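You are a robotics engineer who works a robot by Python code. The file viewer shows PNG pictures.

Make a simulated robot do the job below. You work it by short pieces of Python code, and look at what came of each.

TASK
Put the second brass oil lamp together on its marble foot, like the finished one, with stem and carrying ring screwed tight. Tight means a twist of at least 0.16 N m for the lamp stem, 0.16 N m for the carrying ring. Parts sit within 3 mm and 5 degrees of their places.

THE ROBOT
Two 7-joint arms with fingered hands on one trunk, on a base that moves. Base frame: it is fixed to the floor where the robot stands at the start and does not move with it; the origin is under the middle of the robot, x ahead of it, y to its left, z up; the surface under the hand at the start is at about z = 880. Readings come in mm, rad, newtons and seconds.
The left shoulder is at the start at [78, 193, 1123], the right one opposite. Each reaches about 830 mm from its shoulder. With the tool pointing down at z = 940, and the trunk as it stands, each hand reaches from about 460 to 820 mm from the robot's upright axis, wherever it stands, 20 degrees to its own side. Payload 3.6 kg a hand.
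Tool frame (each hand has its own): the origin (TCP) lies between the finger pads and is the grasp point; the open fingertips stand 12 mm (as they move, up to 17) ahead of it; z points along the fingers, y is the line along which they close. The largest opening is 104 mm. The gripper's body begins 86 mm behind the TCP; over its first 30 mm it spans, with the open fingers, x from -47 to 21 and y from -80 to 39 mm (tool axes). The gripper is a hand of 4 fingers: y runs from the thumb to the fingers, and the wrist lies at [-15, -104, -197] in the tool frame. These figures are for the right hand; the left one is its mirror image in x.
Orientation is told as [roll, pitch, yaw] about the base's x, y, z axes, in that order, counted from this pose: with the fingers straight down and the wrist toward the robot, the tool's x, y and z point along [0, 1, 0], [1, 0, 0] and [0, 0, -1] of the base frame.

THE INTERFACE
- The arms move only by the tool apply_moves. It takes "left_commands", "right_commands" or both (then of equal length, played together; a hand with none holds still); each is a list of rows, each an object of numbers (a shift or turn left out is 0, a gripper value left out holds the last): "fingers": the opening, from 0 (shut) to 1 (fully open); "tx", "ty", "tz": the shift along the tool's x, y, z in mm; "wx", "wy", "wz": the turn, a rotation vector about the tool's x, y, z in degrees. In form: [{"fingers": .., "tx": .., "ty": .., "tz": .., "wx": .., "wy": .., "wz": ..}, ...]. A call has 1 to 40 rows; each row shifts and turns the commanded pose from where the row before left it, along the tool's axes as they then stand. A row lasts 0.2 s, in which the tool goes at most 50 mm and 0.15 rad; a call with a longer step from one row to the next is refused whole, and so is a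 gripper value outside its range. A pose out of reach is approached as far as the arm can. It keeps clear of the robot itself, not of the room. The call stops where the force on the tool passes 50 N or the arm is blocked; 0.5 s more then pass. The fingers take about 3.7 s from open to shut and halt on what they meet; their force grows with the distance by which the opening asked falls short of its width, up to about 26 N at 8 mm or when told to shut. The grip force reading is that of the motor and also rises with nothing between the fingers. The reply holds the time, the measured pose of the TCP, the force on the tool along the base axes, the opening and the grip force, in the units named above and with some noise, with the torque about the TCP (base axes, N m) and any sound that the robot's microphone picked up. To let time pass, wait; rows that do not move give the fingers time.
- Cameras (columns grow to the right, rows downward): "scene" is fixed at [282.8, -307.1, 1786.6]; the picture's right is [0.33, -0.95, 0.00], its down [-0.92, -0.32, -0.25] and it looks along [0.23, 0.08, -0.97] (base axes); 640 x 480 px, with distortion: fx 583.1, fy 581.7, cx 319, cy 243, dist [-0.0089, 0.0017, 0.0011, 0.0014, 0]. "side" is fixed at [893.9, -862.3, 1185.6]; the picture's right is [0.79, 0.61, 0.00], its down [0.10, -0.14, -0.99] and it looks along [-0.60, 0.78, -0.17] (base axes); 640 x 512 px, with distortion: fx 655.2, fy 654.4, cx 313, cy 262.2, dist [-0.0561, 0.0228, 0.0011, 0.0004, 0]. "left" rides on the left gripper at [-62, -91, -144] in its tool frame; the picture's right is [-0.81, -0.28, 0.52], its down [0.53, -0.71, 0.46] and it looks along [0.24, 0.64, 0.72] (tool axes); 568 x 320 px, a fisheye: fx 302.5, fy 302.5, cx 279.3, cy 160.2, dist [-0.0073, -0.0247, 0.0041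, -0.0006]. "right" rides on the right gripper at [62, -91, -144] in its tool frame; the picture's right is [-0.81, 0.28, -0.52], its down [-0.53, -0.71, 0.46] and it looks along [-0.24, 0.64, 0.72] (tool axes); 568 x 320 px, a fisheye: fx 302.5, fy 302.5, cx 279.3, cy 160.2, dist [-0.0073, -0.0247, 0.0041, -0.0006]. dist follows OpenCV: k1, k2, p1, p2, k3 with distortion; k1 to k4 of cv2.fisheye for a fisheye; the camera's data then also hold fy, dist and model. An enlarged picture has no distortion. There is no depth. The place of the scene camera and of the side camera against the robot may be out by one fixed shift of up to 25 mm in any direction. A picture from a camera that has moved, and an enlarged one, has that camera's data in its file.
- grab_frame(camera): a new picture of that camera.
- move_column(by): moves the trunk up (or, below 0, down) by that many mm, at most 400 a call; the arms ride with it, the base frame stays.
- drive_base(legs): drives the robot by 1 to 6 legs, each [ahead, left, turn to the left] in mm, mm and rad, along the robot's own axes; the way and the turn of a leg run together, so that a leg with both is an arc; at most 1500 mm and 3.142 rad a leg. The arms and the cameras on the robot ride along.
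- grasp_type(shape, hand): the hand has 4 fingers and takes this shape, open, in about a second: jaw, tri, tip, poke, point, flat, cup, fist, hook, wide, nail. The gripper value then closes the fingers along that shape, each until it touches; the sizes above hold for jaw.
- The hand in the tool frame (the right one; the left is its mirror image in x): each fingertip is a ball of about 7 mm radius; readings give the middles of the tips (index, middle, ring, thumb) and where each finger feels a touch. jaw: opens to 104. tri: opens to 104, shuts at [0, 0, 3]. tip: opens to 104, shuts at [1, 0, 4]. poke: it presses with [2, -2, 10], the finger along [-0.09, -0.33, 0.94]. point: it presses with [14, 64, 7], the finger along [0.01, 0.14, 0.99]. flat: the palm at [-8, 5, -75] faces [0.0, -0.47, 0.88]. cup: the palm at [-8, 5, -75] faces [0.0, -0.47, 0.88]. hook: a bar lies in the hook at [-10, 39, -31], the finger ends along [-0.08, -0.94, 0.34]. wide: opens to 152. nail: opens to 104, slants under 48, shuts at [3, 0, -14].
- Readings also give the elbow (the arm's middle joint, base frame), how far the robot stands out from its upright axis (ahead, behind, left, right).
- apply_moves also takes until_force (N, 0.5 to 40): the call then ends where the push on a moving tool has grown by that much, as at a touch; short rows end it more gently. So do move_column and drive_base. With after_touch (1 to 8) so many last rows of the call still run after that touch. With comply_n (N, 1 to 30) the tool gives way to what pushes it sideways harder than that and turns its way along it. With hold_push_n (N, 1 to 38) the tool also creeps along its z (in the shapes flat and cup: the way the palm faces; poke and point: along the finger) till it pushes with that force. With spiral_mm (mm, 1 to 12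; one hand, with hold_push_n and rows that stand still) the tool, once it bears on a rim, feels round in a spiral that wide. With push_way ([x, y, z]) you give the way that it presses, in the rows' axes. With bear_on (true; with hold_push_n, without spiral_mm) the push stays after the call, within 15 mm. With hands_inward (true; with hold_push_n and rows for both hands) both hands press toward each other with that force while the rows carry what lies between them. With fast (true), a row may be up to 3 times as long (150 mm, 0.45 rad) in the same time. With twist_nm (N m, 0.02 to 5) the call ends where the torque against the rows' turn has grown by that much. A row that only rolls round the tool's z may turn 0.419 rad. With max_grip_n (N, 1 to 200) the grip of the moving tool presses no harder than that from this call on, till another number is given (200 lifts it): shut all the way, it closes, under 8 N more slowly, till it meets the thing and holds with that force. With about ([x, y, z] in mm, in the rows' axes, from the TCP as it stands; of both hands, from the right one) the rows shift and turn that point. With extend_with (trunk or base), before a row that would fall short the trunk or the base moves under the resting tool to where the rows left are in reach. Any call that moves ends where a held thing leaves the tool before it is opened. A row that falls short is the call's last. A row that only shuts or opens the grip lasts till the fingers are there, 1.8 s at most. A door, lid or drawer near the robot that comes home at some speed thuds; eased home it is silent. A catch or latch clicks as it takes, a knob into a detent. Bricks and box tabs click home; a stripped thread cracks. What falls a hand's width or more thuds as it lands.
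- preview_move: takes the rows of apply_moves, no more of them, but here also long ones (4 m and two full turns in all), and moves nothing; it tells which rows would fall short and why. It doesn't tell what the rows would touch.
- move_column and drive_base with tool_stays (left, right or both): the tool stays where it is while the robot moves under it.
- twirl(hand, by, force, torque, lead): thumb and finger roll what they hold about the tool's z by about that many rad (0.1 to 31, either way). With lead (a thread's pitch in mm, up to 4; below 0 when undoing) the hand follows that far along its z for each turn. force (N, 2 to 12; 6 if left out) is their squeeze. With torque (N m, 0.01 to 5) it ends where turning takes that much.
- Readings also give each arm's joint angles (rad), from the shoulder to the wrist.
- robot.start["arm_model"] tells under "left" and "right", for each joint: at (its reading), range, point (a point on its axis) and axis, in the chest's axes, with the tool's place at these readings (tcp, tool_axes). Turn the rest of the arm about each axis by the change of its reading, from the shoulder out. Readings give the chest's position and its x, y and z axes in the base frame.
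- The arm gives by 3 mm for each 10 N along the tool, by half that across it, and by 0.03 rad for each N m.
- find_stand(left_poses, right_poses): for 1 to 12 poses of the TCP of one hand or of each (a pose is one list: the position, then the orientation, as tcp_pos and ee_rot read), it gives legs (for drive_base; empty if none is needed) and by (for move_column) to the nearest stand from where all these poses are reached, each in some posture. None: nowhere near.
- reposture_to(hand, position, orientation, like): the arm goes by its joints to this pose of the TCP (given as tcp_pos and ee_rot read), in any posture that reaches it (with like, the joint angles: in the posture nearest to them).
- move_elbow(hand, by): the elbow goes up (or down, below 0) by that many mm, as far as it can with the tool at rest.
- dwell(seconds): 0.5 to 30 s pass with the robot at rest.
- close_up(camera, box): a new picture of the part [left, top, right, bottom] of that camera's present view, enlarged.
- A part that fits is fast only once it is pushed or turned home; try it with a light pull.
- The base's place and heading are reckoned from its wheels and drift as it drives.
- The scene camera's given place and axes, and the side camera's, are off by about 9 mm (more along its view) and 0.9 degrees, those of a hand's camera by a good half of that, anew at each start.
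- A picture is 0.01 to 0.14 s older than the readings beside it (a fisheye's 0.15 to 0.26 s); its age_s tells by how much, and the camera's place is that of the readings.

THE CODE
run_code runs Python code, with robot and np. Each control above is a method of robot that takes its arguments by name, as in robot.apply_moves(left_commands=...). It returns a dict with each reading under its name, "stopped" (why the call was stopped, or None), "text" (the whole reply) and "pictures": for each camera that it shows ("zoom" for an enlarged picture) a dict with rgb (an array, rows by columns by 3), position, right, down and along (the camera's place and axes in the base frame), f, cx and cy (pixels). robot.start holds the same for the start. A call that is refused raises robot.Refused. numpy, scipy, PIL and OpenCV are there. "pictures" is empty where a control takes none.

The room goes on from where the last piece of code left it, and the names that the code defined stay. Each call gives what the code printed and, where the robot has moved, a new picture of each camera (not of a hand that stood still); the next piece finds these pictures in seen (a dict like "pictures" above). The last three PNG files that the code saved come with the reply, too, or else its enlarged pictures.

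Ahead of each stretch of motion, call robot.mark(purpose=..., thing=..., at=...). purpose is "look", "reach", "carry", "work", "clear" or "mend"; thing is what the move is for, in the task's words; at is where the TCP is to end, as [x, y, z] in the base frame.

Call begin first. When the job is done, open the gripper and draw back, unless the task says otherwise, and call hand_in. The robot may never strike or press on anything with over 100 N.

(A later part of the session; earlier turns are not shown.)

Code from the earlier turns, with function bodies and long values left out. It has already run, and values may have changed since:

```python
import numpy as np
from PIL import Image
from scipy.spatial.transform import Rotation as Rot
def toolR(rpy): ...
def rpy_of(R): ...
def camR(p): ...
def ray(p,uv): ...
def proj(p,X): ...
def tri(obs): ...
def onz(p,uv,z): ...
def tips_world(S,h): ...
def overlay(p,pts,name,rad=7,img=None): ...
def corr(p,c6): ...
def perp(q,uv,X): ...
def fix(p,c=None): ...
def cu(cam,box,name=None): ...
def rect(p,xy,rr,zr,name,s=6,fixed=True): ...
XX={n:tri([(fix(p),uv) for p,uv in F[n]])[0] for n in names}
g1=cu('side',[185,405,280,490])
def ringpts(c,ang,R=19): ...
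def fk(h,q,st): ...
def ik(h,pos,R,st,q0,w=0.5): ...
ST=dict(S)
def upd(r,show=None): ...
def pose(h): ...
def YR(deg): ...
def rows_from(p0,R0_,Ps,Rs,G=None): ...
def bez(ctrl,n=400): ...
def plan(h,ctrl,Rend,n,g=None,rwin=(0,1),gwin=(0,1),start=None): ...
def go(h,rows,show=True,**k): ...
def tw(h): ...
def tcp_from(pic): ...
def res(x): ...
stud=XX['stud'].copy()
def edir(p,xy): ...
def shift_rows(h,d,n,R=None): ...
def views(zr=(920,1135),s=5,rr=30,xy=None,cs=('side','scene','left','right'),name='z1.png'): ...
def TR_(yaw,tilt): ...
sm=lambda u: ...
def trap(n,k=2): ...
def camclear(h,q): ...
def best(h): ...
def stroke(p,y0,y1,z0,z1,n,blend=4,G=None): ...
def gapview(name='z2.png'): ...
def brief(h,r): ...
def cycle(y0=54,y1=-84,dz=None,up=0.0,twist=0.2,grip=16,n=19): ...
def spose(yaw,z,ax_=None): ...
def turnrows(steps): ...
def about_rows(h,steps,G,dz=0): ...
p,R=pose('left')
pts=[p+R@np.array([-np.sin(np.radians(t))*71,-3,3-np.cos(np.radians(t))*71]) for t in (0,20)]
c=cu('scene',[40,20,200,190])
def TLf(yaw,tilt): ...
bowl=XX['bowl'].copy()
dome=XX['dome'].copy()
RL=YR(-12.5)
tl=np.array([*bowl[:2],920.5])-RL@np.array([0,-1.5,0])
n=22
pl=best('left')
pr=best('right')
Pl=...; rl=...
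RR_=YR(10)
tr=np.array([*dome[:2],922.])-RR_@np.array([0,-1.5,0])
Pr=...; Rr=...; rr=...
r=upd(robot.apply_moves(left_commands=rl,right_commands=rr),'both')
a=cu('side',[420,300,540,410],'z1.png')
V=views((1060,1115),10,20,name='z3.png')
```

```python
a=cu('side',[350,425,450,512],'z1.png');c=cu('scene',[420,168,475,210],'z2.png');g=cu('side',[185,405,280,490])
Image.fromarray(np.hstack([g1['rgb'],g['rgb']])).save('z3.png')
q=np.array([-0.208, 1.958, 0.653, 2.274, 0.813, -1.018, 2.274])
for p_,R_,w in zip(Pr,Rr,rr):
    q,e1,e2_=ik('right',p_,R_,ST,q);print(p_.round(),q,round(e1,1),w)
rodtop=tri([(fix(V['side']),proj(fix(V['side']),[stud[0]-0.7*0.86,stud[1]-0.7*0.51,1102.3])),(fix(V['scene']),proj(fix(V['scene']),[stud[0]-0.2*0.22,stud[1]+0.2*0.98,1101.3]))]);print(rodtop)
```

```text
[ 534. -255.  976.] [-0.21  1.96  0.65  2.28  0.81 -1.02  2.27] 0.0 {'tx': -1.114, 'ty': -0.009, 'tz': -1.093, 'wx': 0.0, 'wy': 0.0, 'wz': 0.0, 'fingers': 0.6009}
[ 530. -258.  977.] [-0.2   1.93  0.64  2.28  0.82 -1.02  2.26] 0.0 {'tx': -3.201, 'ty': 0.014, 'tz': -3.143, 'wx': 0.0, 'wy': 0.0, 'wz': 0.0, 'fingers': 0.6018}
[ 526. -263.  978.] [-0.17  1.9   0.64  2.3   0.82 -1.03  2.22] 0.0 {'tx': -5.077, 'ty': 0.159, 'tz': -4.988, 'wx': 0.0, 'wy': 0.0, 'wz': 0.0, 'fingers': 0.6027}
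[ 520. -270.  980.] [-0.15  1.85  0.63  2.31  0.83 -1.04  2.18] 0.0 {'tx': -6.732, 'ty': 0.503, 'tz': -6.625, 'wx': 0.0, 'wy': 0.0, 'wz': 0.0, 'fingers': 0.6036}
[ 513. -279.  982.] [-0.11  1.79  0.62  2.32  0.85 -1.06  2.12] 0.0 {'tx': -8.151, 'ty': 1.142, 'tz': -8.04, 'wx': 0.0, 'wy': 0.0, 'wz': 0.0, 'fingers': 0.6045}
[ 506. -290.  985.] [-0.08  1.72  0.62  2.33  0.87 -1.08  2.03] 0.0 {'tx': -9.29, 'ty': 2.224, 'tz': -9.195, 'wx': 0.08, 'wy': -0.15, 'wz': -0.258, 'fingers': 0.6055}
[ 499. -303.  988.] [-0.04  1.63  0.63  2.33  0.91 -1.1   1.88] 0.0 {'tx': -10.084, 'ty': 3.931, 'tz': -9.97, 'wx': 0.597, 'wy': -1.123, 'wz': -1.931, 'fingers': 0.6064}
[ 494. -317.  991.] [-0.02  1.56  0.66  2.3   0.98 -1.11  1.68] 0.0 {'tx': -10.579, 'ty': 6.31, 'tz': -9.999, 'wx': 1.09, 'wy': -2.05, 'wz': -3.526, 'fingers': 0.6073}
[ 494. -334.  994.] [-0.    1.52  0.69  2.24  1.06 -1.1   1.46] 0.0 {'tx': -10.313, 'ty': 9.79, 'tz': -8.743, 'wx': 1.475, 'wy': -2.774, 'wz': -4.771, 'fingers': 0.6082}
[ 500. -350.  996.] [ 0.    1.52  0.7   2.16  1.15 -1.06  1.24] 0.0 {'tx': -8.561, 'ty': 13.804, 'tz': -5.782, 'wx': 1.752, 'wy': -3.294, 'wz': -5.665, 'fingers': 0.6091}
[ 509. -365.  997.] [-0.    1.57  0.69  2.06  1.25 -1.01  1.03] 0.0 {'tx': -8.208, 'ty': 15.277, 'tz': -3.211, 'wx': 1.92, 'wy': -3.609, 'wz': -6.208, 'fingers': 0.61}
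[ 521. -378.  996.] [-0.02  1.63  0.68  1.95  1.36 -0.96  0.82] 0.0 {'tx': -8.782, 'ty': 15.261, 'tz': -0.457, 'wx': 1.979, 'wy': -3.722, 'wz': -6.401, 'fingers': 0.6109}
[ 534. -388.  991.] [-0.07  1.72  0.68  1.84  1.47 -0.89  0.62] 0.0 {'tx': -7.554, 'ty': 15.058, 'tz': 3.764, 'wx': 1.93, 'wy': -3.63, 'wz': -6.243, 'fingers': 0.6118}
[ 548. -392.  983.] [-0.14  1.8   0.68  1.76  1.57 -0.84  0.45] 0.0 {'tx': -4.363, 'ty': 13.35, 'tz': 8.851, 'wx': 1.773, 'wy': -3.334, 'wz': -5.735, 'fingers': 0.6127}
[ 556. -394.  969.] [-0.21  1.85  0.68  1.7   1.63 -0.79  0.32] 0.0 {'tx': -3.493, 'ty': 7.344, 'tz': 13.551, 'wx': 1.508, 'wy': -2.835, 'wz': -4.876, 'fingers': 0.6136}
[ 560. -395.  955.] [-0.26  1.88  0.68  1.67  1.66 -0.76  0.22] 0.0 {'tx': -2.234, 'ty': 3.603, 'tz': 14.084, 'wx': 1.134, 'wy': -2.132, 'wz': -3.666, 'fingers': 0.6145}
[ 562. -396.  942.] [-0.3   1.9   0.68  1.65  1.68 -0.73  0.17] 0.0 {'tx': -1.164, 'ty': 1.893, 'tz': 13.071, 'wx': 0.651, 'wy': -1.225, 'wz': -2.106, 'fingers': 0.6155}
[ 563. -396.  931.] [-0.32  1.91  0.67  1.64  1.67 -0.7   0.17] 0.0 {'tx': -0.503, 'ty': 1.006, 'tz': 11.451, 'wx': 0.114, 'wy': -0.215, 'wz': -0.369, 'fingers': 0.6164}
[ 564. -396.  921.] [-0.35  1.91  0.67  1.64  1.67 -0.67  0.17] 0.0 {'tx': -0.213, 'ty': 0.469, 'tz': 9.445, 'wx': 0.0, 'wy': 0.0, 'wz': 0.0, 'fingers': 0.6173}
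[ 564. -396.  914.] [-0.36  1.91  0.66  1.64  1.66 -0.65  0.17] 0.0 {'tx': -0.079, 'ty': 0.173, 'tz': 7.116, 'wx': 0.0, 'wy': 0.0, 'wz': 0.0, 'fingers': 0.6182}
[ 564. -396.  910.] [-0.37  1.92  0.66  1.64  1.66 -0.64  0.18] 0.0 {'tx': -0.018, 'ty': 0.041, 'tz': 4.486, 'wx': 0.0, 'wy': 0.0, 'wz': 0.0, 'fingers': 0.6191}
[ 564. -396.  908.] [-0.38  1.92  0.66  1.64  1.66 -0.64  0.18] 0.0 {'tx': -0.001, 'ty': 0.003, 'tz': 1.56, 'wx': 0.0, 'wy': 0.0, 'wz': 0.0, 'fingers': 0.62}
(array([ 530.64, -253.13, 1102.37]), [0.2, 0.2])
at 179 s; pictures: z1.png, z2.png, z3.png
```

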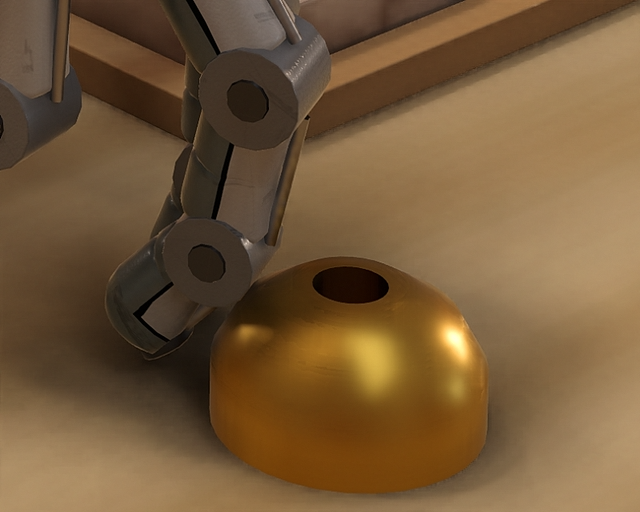

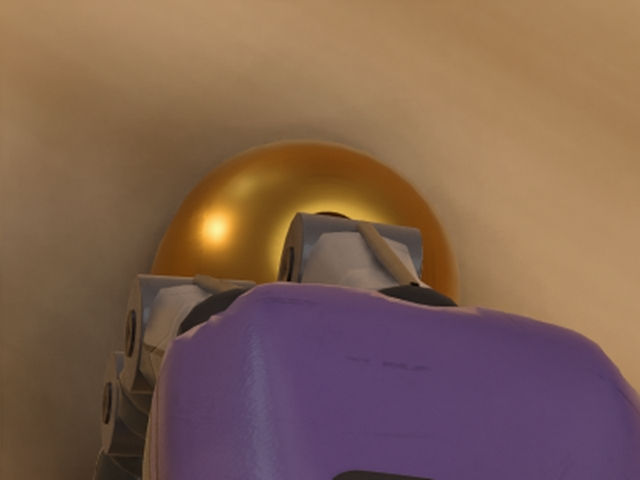

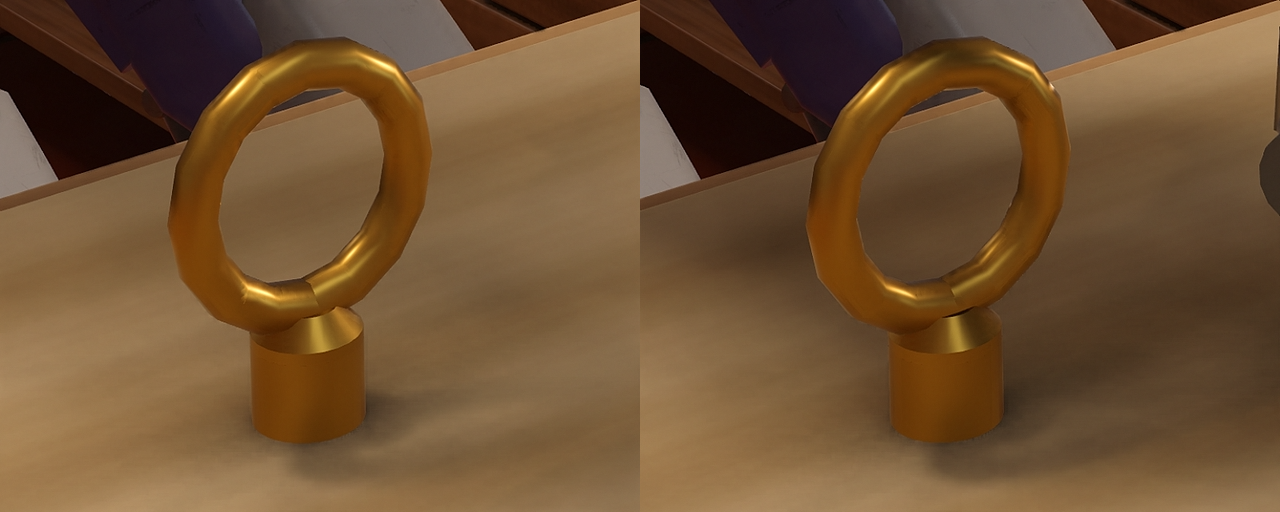

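```python
dome=onz(fix(a),(351,284),912.2);print(dome,onz(fix(c),(306,296),897))
tr=np.array([*dome[:2],908.])-RR_@np.array([0,-1.0,0]);pr=best('right')
rr,Pr,Rr=plan('right',[pr+[-6,0,42],[tr[0],tr[1],952],tr],RR_,12,start=(pr,pose('right')[1]));print(Pr.round())
robot.mark(purpose='mend',thing='lid of the oil bowl',at=[float(v) for v in tr])
r=go('right',rr);print(best('right'),tr)
robot.mark(purpose='reach',thing='oil bowl of the lamp',at=[float(v) for v in tl])
a=cu('side',[420,300,540,410]);print(onz(fix(a),(315,281),927.3));overlay(fix(a),[bowl],'z1.png',5.7);
```

```text
[ 635.66 -394.73  912.2 ] [ 633.99 -394.97  897.  ]
[[ 562. -397.  909.]
 [ 561. -397.  916.]
 [ 562. -397.  927.]
 [ 568. -397.  939.]
 [ 581. -397.  948.]
 [ 597. -396.  950.]
 [ 614. -395.  948.]
 [ 627. -395.  940.]
 [ 634. -395.  929.]
 [ 636. -395.  918.]
 [ 637. -395.  911.]
 [ 637. -395.  908.]]
time_s: 181.5
right_tcp_pos: [637.4, -394.7, 908.0]
right_ee_rot: [0.003, 0.003, 0.172]
right_ft_force: [1.1, -0.1, 0.5]
right_moment: [-0.05, 0.03, 0.02]
right_gripper_width: 63.1
right_gripper_force: 0.1
right_shape: tri
right_fingertips: [[9.5, 39.1, 3.9], [-8.9, 38.7, 4.3], [-24.4, -6.9, -54.9], [0.4, -40.1, 3.3]]
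right_joint angles: [-0.583, 2.171, 0.749, 1.278, 1.995, -0.592, -0.058]
right_elbow: [262.1, -440.2, 1188.1]
right joints allow a turn about the tool's z of: [1.745, -0.873]
chest position: [60.9, 0.2, 1137.3]
chest axes: [[0.8566, 0.0, -0.516], [0.0, 1.0, 0.0], [0.516, 0.0, 0.8566]]
[ 637.41 -394.88  907.42] [ 636.64 -394.56  908.  ]
[578.43 -98.44 927.3 ]
at 182 s; pictures: scene, right, side, z1.png
```

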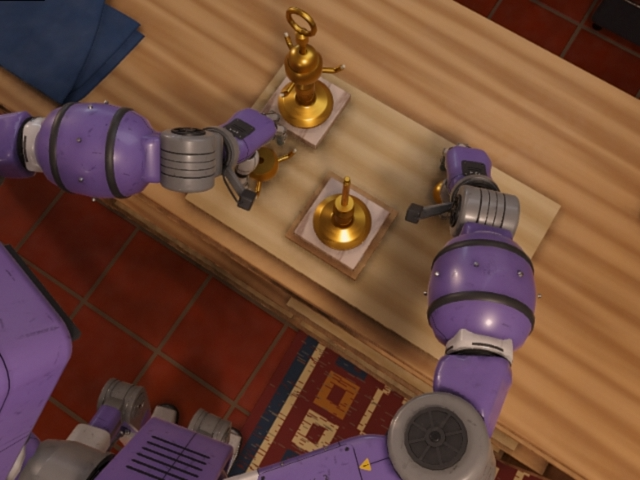

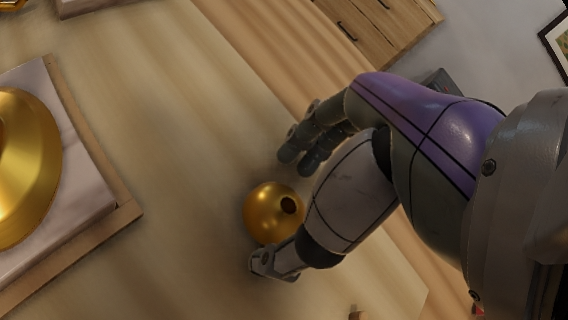

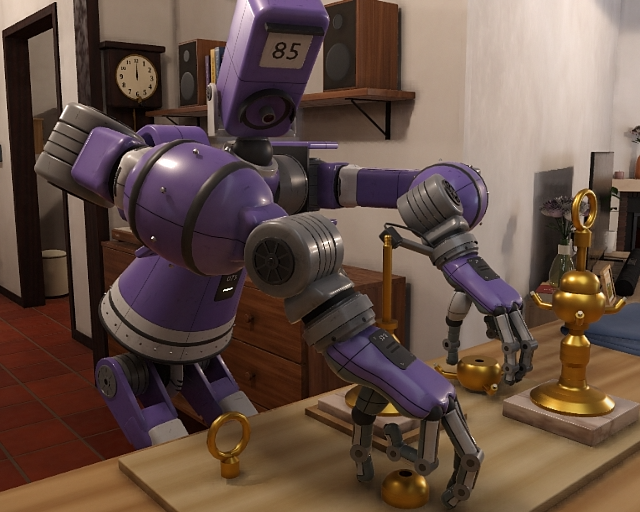

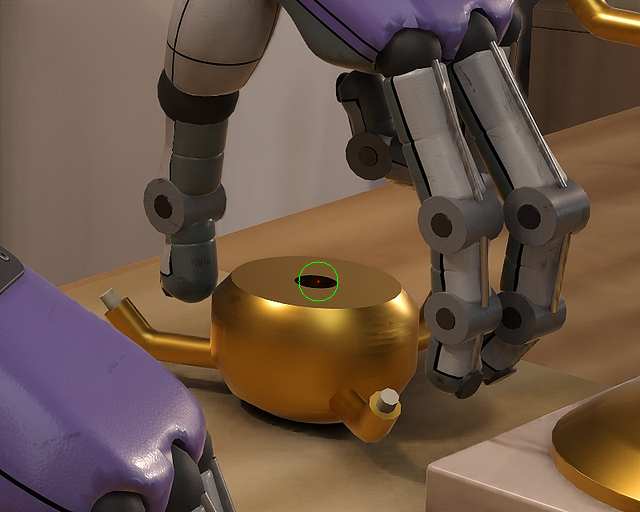

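```python
r=go('left',[dict(ty=-1,tz=1.2,fingers=0.69),dict(ty=-0.8,tz=1.0,fingers=0.63),dict(fingers=0),{},{}],max_grip_n=18)
a=cu('side',[420,300,540,410],'z1.png');l=cu('left',[215,120,385,310],'z2.png');print(best('left'))
```

```text
time_s: 184.1
left_tcp_pos: [580.5, -98.3, 918.1]
left_ee_rot: [0.0, 0.001, -0.215]
left_ft_force: [-0.5, 0.2, -0.4]
left_mean force: [0.32, 0.24, -0.3]
left_moment: [-0.01, 0.04, 0.0]
left_gripper_width: 43.8
left_gripper_force: 17.9
left_shape: tri
left_fingertips: [[-8.9, 30.6, 4.1], [9.4, 27.8, 3.9], [25.4, -6.4, -64.6], [-0.2, -32.3, 3.0]]
left_touch: [[-7.8, 26.1, 4.4], [6.6, 24.5, 4.4], -, [-1.3, -26.6, 2.9]]
left_joint angles: [2.094, 0.159, -1.578, 1.511, 0.953, -1.306, 1.223]
left_elbow: [389.4, 212.0, 1122.0]
left joints allow a turn about the tool's z of: [1.745, -1.396]
chest position: [61.0, 0.2, 1137.3]
chest axes: [[0.8565, 0.0, -0.5161], [0.0, 1.0, 0.0], [0.5161, 0.0, 0.8565]]
[579.96 -97.8  918.05]
at 184 s; pictures: scene, left, side, z1.png, z2.png
```

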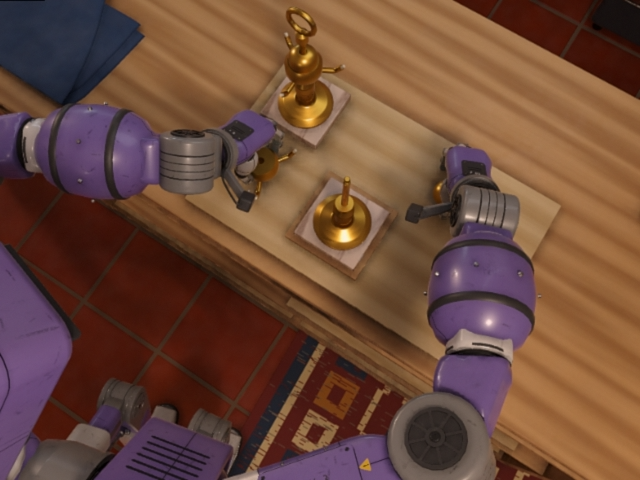

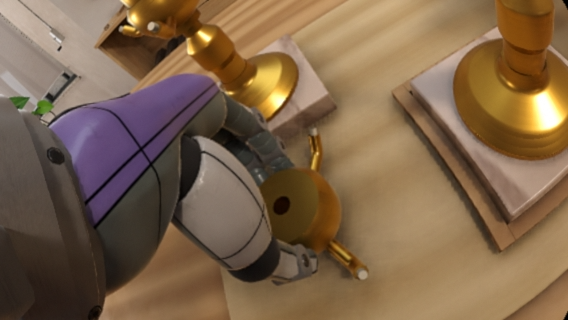

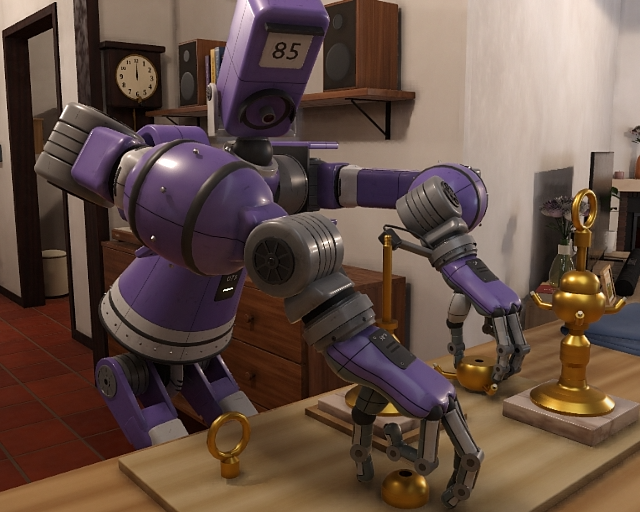

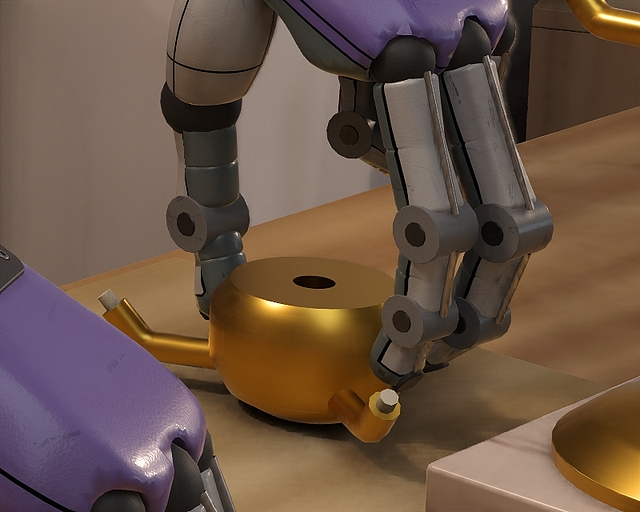

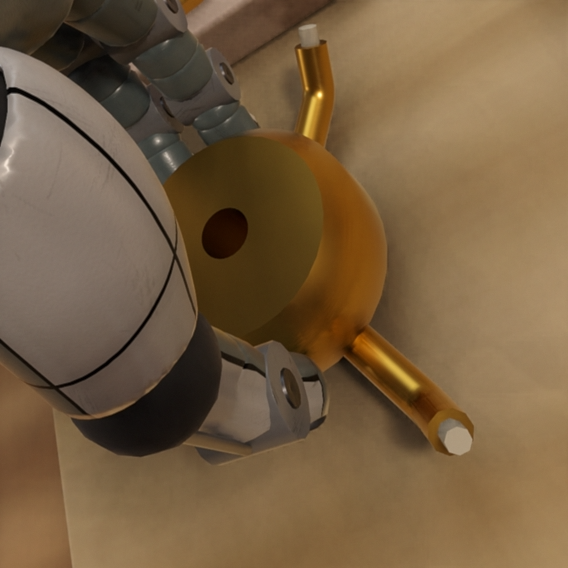

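```python
rod=np.array([530.5,-253.2]);l0=l
pl=best('left');Rl=pose('left')[1];Gb=Rl.T@(np.array([578.5,-98.5,891])-pl);print(Gb)
RL2=YR(-37.3);tl=np.array([*rod,1109.])-RL2@Gb
rl,Pl,Rs=plan('left',[pl+[0,0,28],[545,-100,990],[540,-125,1150],[tl[0],tl[1],1152],tl],RL2,22,rwin=(0.35,0.9),start=(pl,Rl));print(Pl.round())
print(robot.preview_move(left_commands=rl)['text'])
robot.mark(purpose='carry',thing='oil bowl of the lamp',at=[float(tl[0]),float(tl[1]),1032.])
r=go('left',rl+[{},{}]);print(best('left'),tl)
V=views((1080,1160),6,35,xy=rod,cs=('side','scene','left'))
l=cu('left',[215,120,385,310]);Image.fromarray(np.hstack([l0['rgb'],l['rgb']])).save('z2.png')
a=cu('side',[325,170,450,260],'z3.png')
```

```text
[-1.   -1.25 27.05]
[[ 580.  -98.  920.]
 [ 580.  -98.  926.]
 [ 578.  -98.  936.]
 [ 574.  -98.  948.]
 [ 567.  -99.  962.]
 [ 557. -100.  977.]
 [ 551. -102.  996.]
 [ 547. -105. 1017.]
 [ 544. -108. 1039.]
 [ 543. -111. 1063.]
 [ 542. -116. 1086.]
 [ 541. -124. 1109.]
 [ 540. -136. 1129.]
 [ 538. -154. 1143.]
 [ 537. -174. 1150.]
 [ 536. -194. 1151.]
 [ 535. -212. 1151.]
 [ 534. -228. 1149.]
 [ 533. -240. 1147.]
 [ 532. -249. 1143.]
 [ 532. -253. 1138.]
 [ 532. -253. 1136.]]
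every row is in reach
left fingertips at the last pose, as now bent (base frame): [[550.0, -279.0, 1133.0], [559.0, -263.0, 1133.0], [542.0, -230.0, 1201.0], [506.0, -234.0, 1134.0]]
time_s: 189.0
left_tcp_pos: [531.5, -254.1, 1136.1]
left_ee_rot: [-0.005, -0.005, -0.648]
left_ft_force: [-0.7, 0.0, -1.5]
left_mean force: [-0.25, -0.09, -1.86]
left_moment: [-0.01, 0.01, 0.01]
left_gripper_width: 43.5
left_gripper_force: 18.2
left_shape: tri
left_fingertips: [[-8.9, 30.6, 4.1], [9.4, 27.8, 3.9], [24.7, -4.9, -66.4], [-0.2, -32.3, 3.0]]
left_touch: [[-7.8, 25.8, 4.3], [6.9, 23.8, 4.3], -, [-1.5, -27.1, 3.1]]
left_joint angles: [2.543, -0.297, -1.435, 0.866, 1.536, -1.285, 0.59]
left_elbow: [341.2, 73.3, 1251.3]
left joints allow a turn about the tool's z of: [0.524, -0.349]
chest position: [60.5, -0.0, 1135.1]
chest axes: [[0.8559, 0.0, -0.5171], [0.0, 1.0, 0.0001], [0.5171, -0.0001, 0.8559]]
[ 531.8  -253.48 1136.21] [ 532.1  -253.17 1136.05]
side [0.86 0.51]
scene [ 0.22 -0.98]
left [-0.1  -0.99]
at 189 s; pictures: scene, left, side, z1.png, z2.png, z3.png
```

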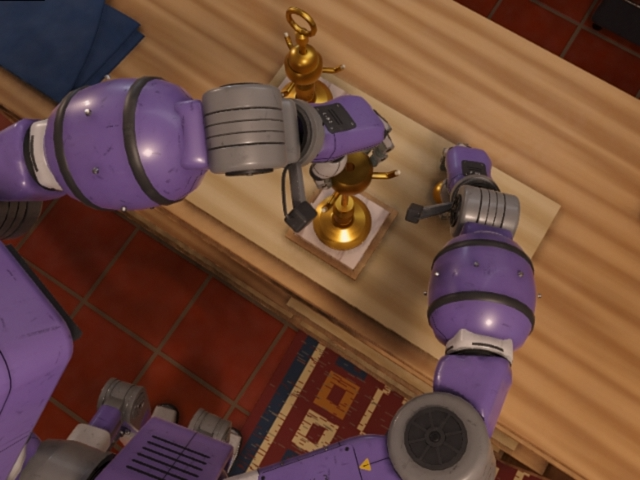

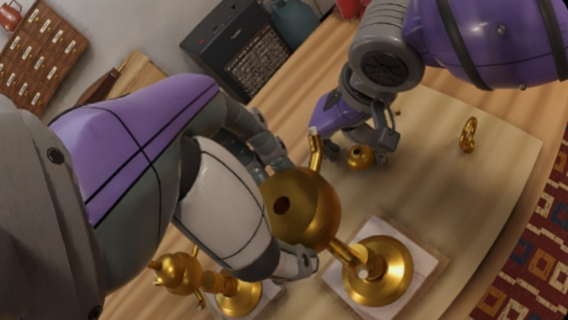

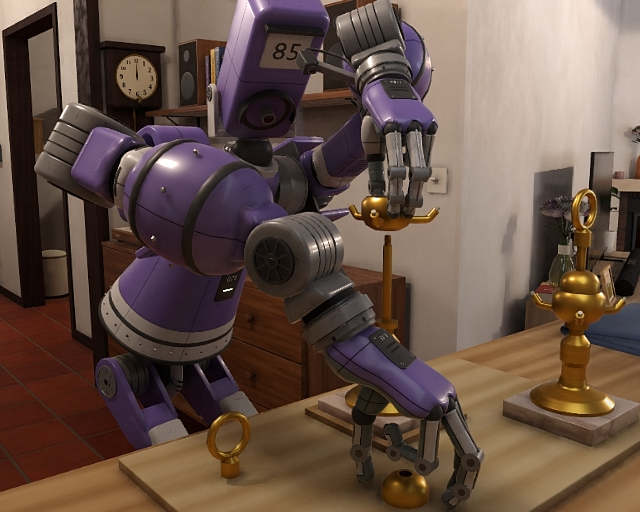

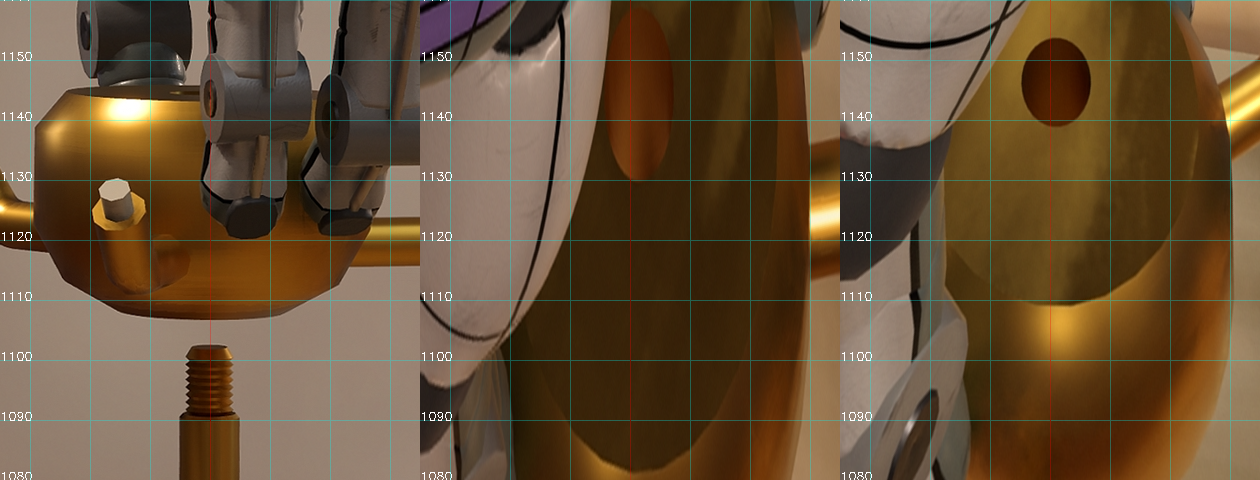

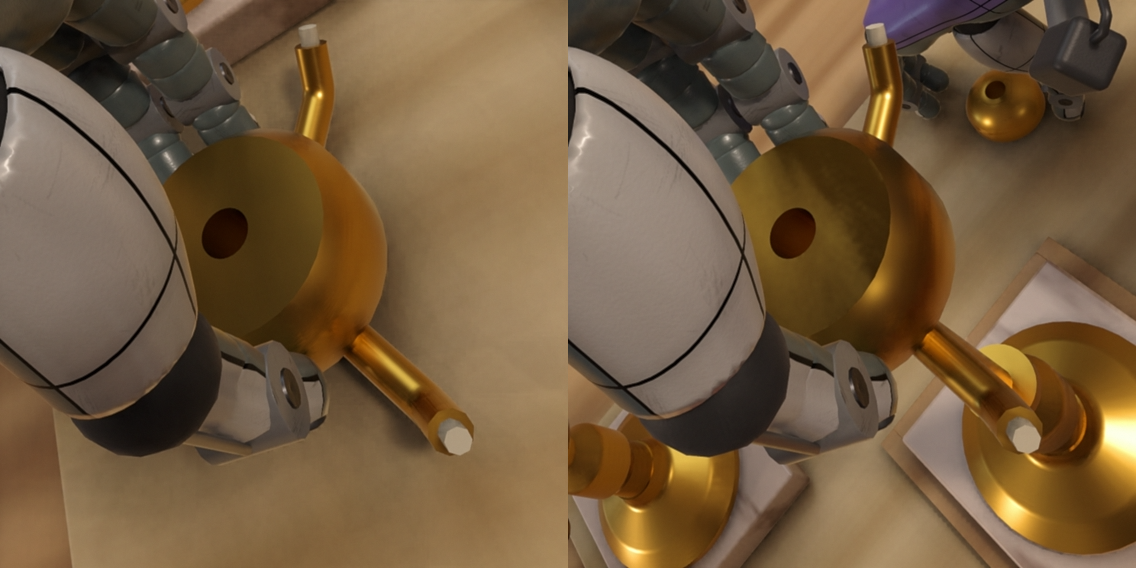

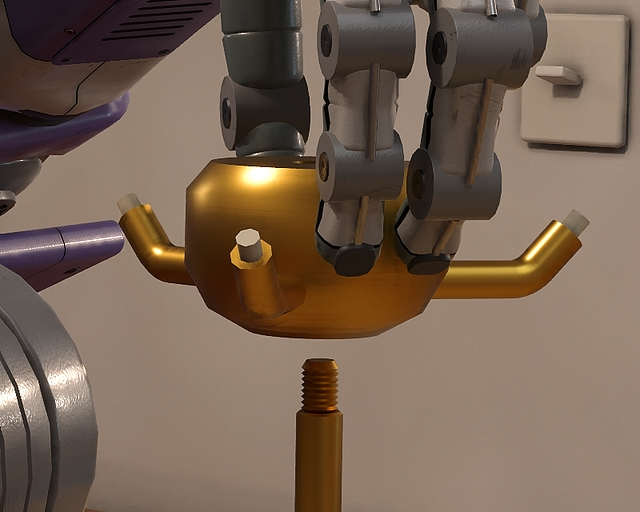

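```python
def down_rows(h,steps):
    R=pose(h)[1];return [dict(zip(('tx','ty','tz'),map(float,R.T@np.array([0,0,-s])))) for s in steps]
rows=shift_rows('left',[0.3,1.6,-3],3)+down_rows('left',[2,2.5,2.5,3,3,2.5,2.5,3,3,2])
r=go('left',rows,until_force=4.5);print(best('left'))
V=views((1060,1140),6,35,xy=rod,cs=('side','scene','left'))
```

```text
time_s: 192.0
left_tcp_pos: [532.2, -251.0, 1107.7]
left_ee_rot: [-0.001, -0.001, -0.653]
left_ft_force: [-0.4, -0.3, -1.4]
left_moment: [0.03, -0.02, -0.03]
left_gripper_width: 43.5
left_gripper_force: 17.4
left_shape: tri
left_fingertips: [[-8.9, 30.6, 4.1], [9.4, 27.8, 3.9], [24.7, -4.9, -66.4], [-0.2, -32.3, 3.0]]
left_touch: [[-8.1, 26.6, 4.4], [7.0, 24.1, 3.8], -, [-1.6, -27.1, 3.1]]
left_joint angles: [2.492, -0.264, -1.461, 0.958, 1.494, -1.253, 0.642]
left_elbow: [349.4, 83.0, 1236.4]
left joints allow a turn about the tool's z of: [0.698, -0.349]
chest position: [60.6, -0.0, 1135.1]
chest axes: [[0.8559, 0.0, -0.5172], [0.0, 1.0, 0.0001], [0.5172, -0.0001, 0.8559]]
[ 531.41 -251.72 1107.08]
side [0.86 0.51]
scene [ 0.22 -0.98]
left [-0.11 -0.99]
at 192 s; pictures: scene, left, side, z1.png
```

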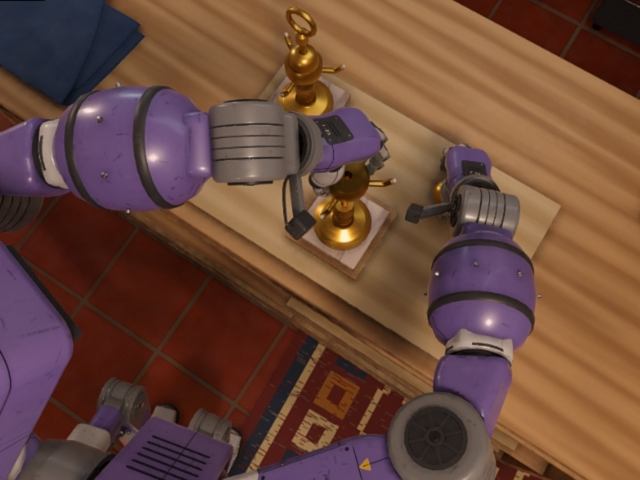

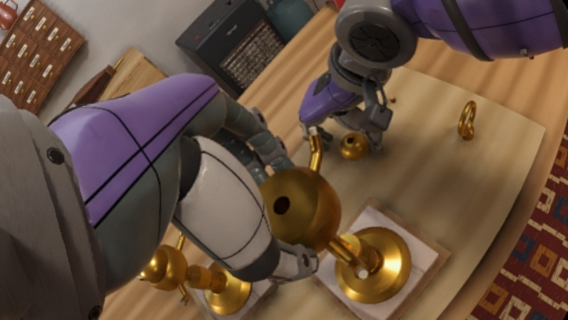

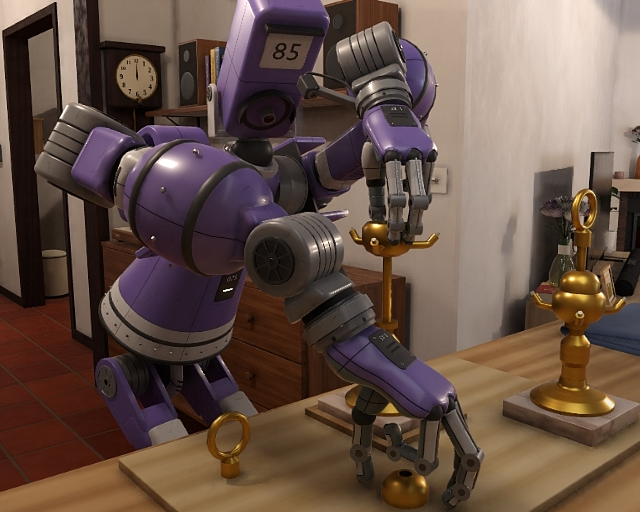

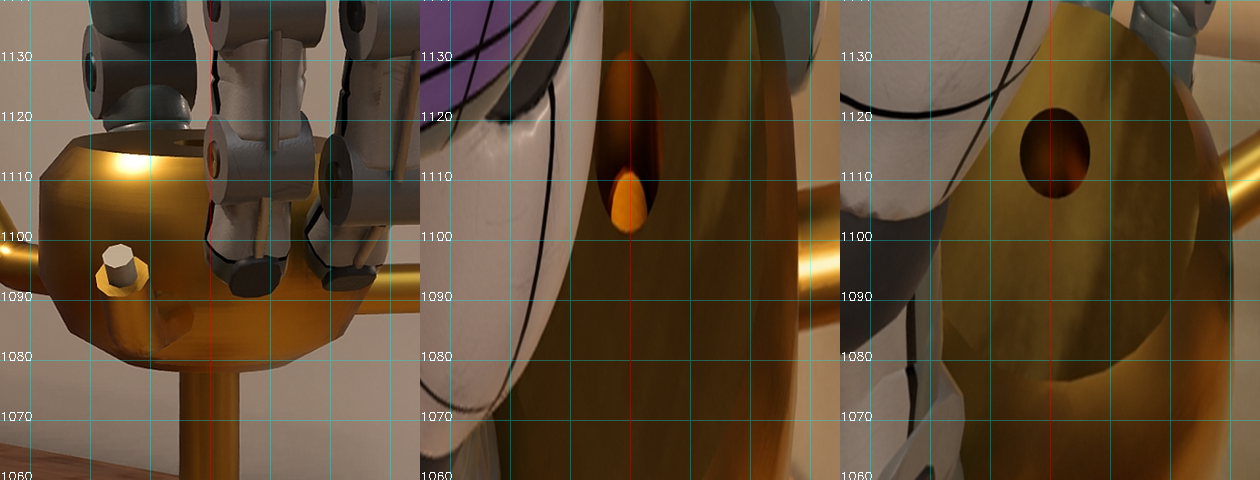

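```python
r=go('left',down_rows('left',[3]+[5]*12+[4,3,2]+[1.2]*6),until_force=3.5);print(best('left'))
V=views((985,1125),6,35,xy=rod,cs=('side','scene','left'))
```

```text
time_s: 197.0
left_tcp_pos: [531.9, -252.4, 1033.1]
left_ee_rot: [-0.001, -0.001, -0.653]
left_ft_force: [0.8, -0.2, 0.3]
left_moment: [0.02, -0.04, 0.0]
left_gripper_width: 43.5
left_gripper_force: 18.3
left_shape: tri
left_fingertips: [[-8.1, 30.3, 4.7], [9.4, 27.8, 3.9], [25.7, -4.3, -65.4], [1.1, -32.5, 2.9]]
left_touch: [[-7.7, 25.2, 4.2], [6.9, 24.2, 4.4], -, [0.3, -28.4, 3.5]]
left_joint angles: [2.382, -0.218, -1.567, 1.114, 1.398, -1.143, 0.77]
left_elbow: [365.7, 98.0, 1202.5]
left joints allow a turn about the tool's z of: [0.873, -0.349]
chest position: [60.5, 0.1, 1134.9]
chest axes: [[0.8558, 0.0, -0.5172], [0.0, 1.0, 0.0], [0.5172, 0.0, 0.8558]]
stopped in row 22 (left hand): the force on the tool changed by as much as was asked; the commanded pose now lies on the row's line, as far along as the tool got
[ 531.23 -252.33 1033.17]
side [0.86 0.51]
scene [ 0.22 -0.98]
left [-0.11 -0.99]
at 197 s; pictures: scene, left, side, z1.png
```

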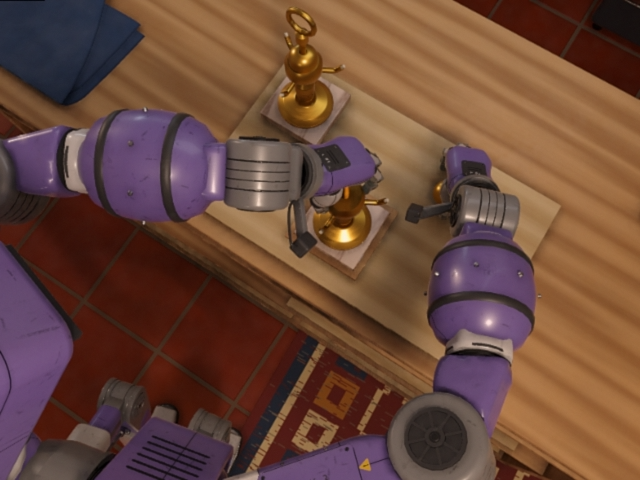

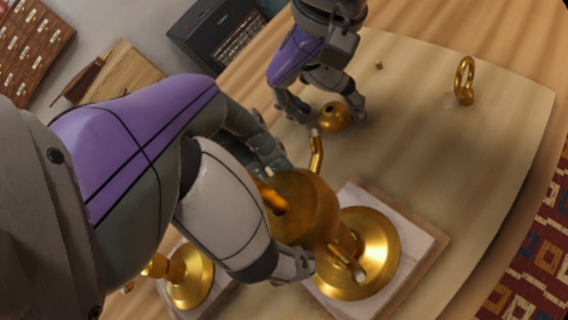

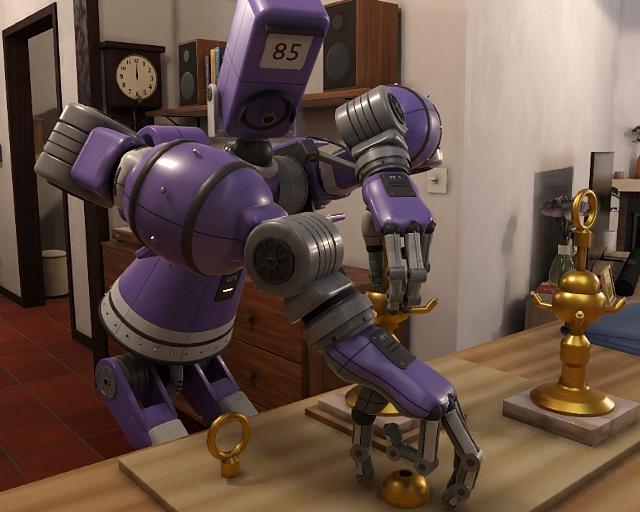

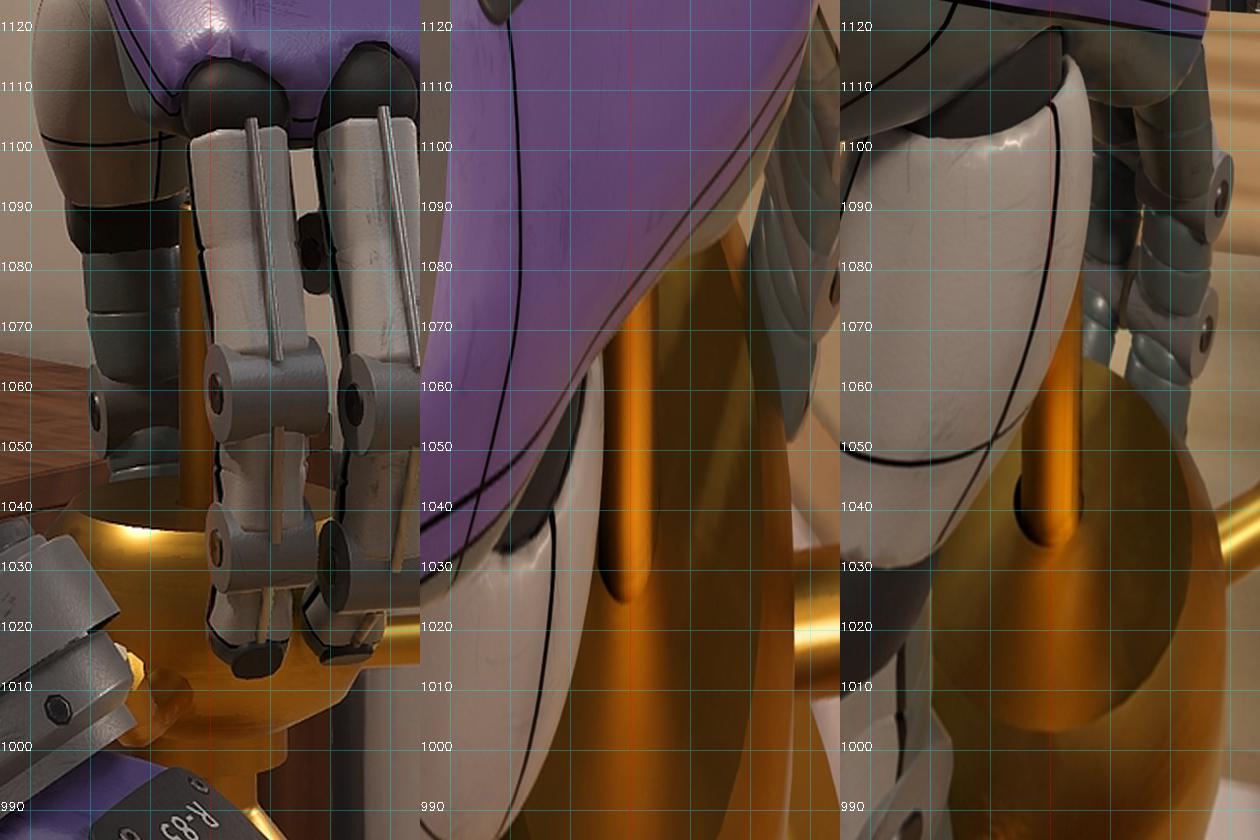

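```python
pl=best('left');Rl=pose('left')[1];park=np.array([490.,10.,1170.])
rl,Pl,Rs=plan('left',[pl+[0,0,80],pl+[0,0,135],park],YR(-30),17,start=(pl,Rl));print(Pl.round())
print(robot.preview_move(left_commands=rl)['text'])
robot.mark(purpose='clear',thing='oil bowl of the lamp',at=[float(v) for v in park])
r=go('left',[dict(fingers=0.7)]+rl)
a=cu('side',[335,400,495,512],'z1.png');b=cu('right',[225,130,345,290],'z2.png')
print(best('right'),onz(fix(b),proj(fix(b),dome),912.2));overlay(fix(b),[dome],'z2.png',5.7);overlay(fix(a),[dome],'z1.png',5.7);
```

```text
[[ 531. -252. 1037.]
 [ 531. -252. 1048.]
 [ 531. -252. 1064.]
 [ 531. -252. 1086.]
 [ 531. -252. 1112.]
 [ 531. -252. 1142.]
 [ 527. -226. 1156.]
 [ 522. -194. 1161.]
 [ 517. -161. 1164.]
 [ 512. -128. 1166.]
 [ 507.  -97. 1168.]
 [ 502.  -68. 1169.]
 [ 498.  -42. 1169.]
 [ 495.  -21. 1170.]
 [ 492.   -4. 1170.]
 [ 491.    6. 1170.]
 [ 490.   10. 1170.]]
every row is in reach
left fingertips at the last pose, as now bent (base frame): [[512.0, -11.0, 1166.0], [519.0, 4.0, 1166.0], [499.0, 34.0, 1236.0], [463.0, 27.0, 1167.0]]
time_s: 202.1
left_tcp_pos: [490.0, 10.4, 1171.0]
left_ee_rot: [0.004, -0.001, -0.524]
left_ft_force: [0.3, -0.1, 0.2]
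left_moment: [0.01, -0.02, -0.03]
left_gripper_width: 73.0
left_gripper_force: 0.0
left_shape: tri
left_fingertips: [[-9.6, 43.2, 4.4], [9.7, 43.4, 3.6], [25.4, -7.0, -55.1], [0.0, -45.4, 2.3]]
left_joint angles: [2.608, 0.553, -1.391, 1.773, 1.632, -1.431, 0.775]
left_elbow: [319.7, 331.5, 1262.9]
left joints allow a turn about the tool's z of: [1.92, -1.745]
chest position: [60.5, -0.0, 1135.3]
chest axes: [[0.8561, 0.0001, -0.5168], [0.0, 1.0, 0.0001], [0.5168, -0.0001, 0.8561]]
[ 637.41 -395.1   907.53] [ 635.67 -394.73  912.2 ]
at 202 s; pictures: scene, left, side, z2.png, z1.png
```

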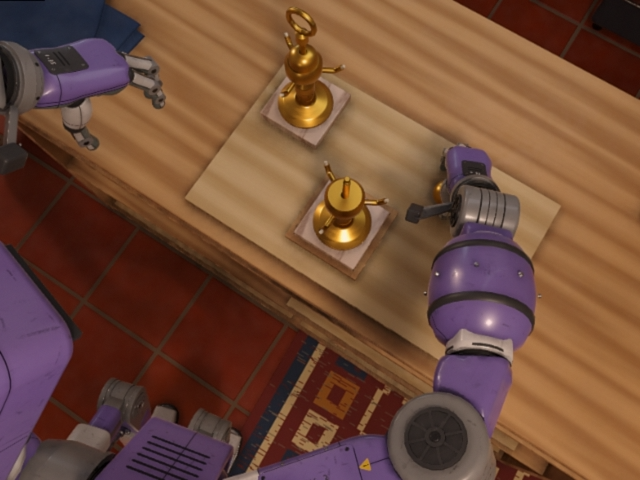

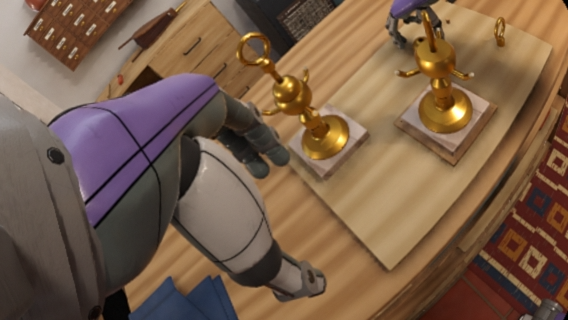

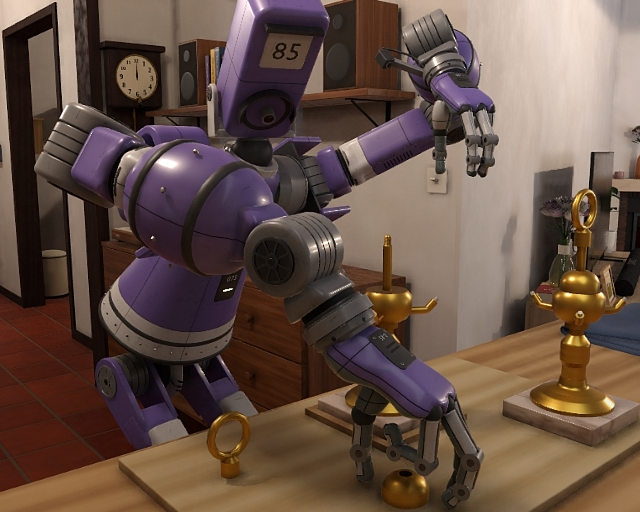

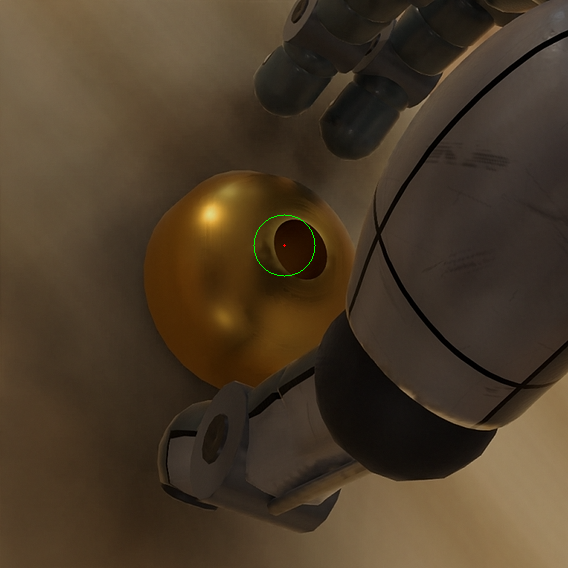

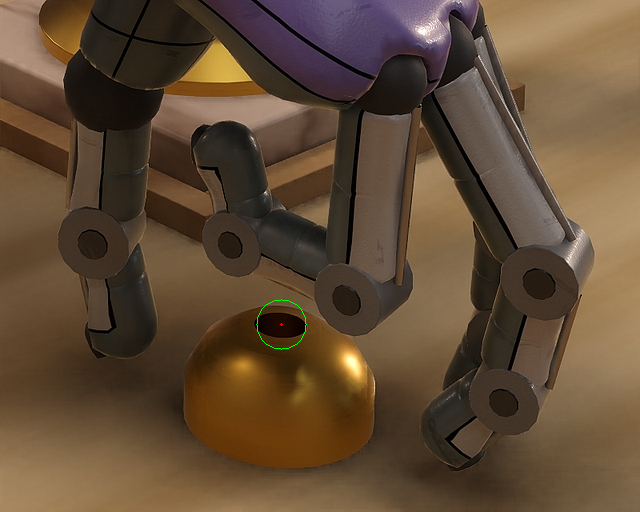

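```python
t=tri([(fix(a),(279,325)),(fix(b),(301,249))]);print(t);pr=best('right');Rr_=pose('right')[1];print(Rr_.T@(t[0]-pr),tcp_from(b)[0])
c=cu('scene',[420,140,480,225]);im=overlay(fix(c),[[t[0][0],t[0][1],896]],None,21);overlay(fix(c),tw('right'),'z3.png',7,im)
im=overlay(fix(a),tw('right'),'z1.png');overlay(fix(b),tw('right'),'z2.png');
```

```text
(array([ 636.61, -397.42,  913.44]), [0.1, 0.1])
[-2.13 -1.2  -5.92] [ 637.42 -395.31  906.96]
at 202 s; pictures: z3.png, z1.png, z2.png
```

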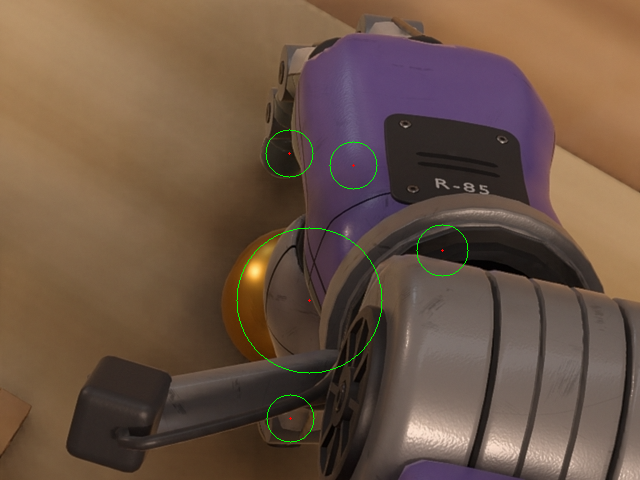

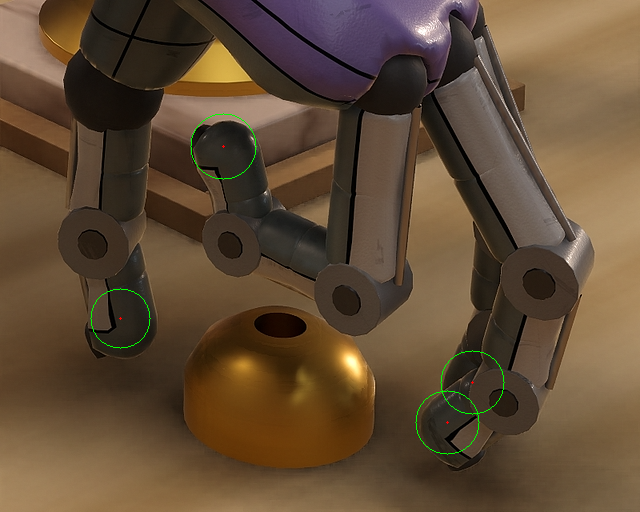

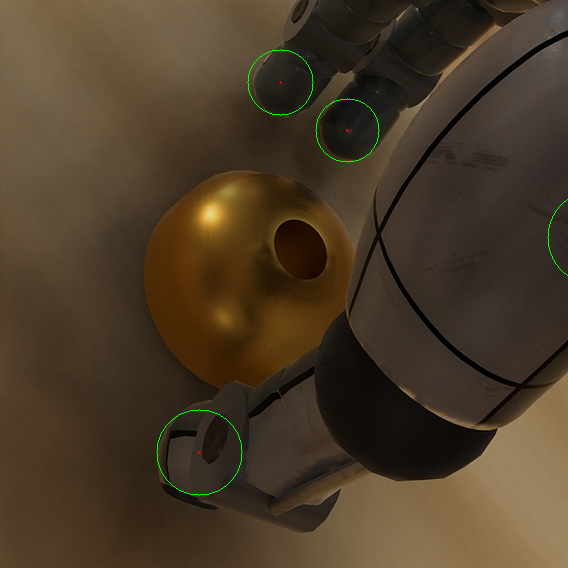

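```python
robot.mark(purpose='reach',thing='lid of the oil bowl',at=[637.5,-397.3,905.])
r=go('right',[dict(tx=-1.2,ty=-0.2,tz=1.2,fingers=0.57),dict(tx=-1.0,tz=1.2,fingers=0.51),dict(fingers=0),{},{}],max_grip_n=10)
a=cu('side',[335,400,495,512],'z1.png');b=cu('right',[225,130,345,290],'z2.png');print(best('right'))
```

```text
time_s: 204.7
right_tcp_pos: [636.7, -395.2, 906.5]
right_ee_rot: [0.002, 0.003, 0.172]
right_ft_force: [0.0, 0.5, 0.1]
right_mean force: [0.03, -0.18, -0.15]
right_moment: [-0.01, 0.01, -0.04]
right_gripper_width: 34.9
right_gripper_force: 8.1
right_shape: tri
right_fingertips: [[9.5, 23.3, 4.1], [-9.1, 22.6, 4.5], [-24.8, -6.9, -62.5], [1.0, -26.1, 3.8]]
right_touch: [[6.0, 18.4, 3.3], [-7.9, 17.9, 4.0], -, [-1.1, -20.9, 4.2]]
right_joint angles: [-0.583, 2.169, 0.747, 1.274, 2.002, -0.59, -0.066]
right_elbow: [264.0, -439.6, 1189.6]
right joints allow a turn about the tool's z of: [1.745, -0.698]
chest position: [60.4, 0.1, 1135.4]
chest axes: [[0.8561, 0.0, -0.5168], [0.0, 1.0, 0.0], [0.5168, 0.0, 0.8561]]
[ 636.9  -396.02  905.25]
at 205 s; pictures: scene, right, side, z1.png, z2.png
```

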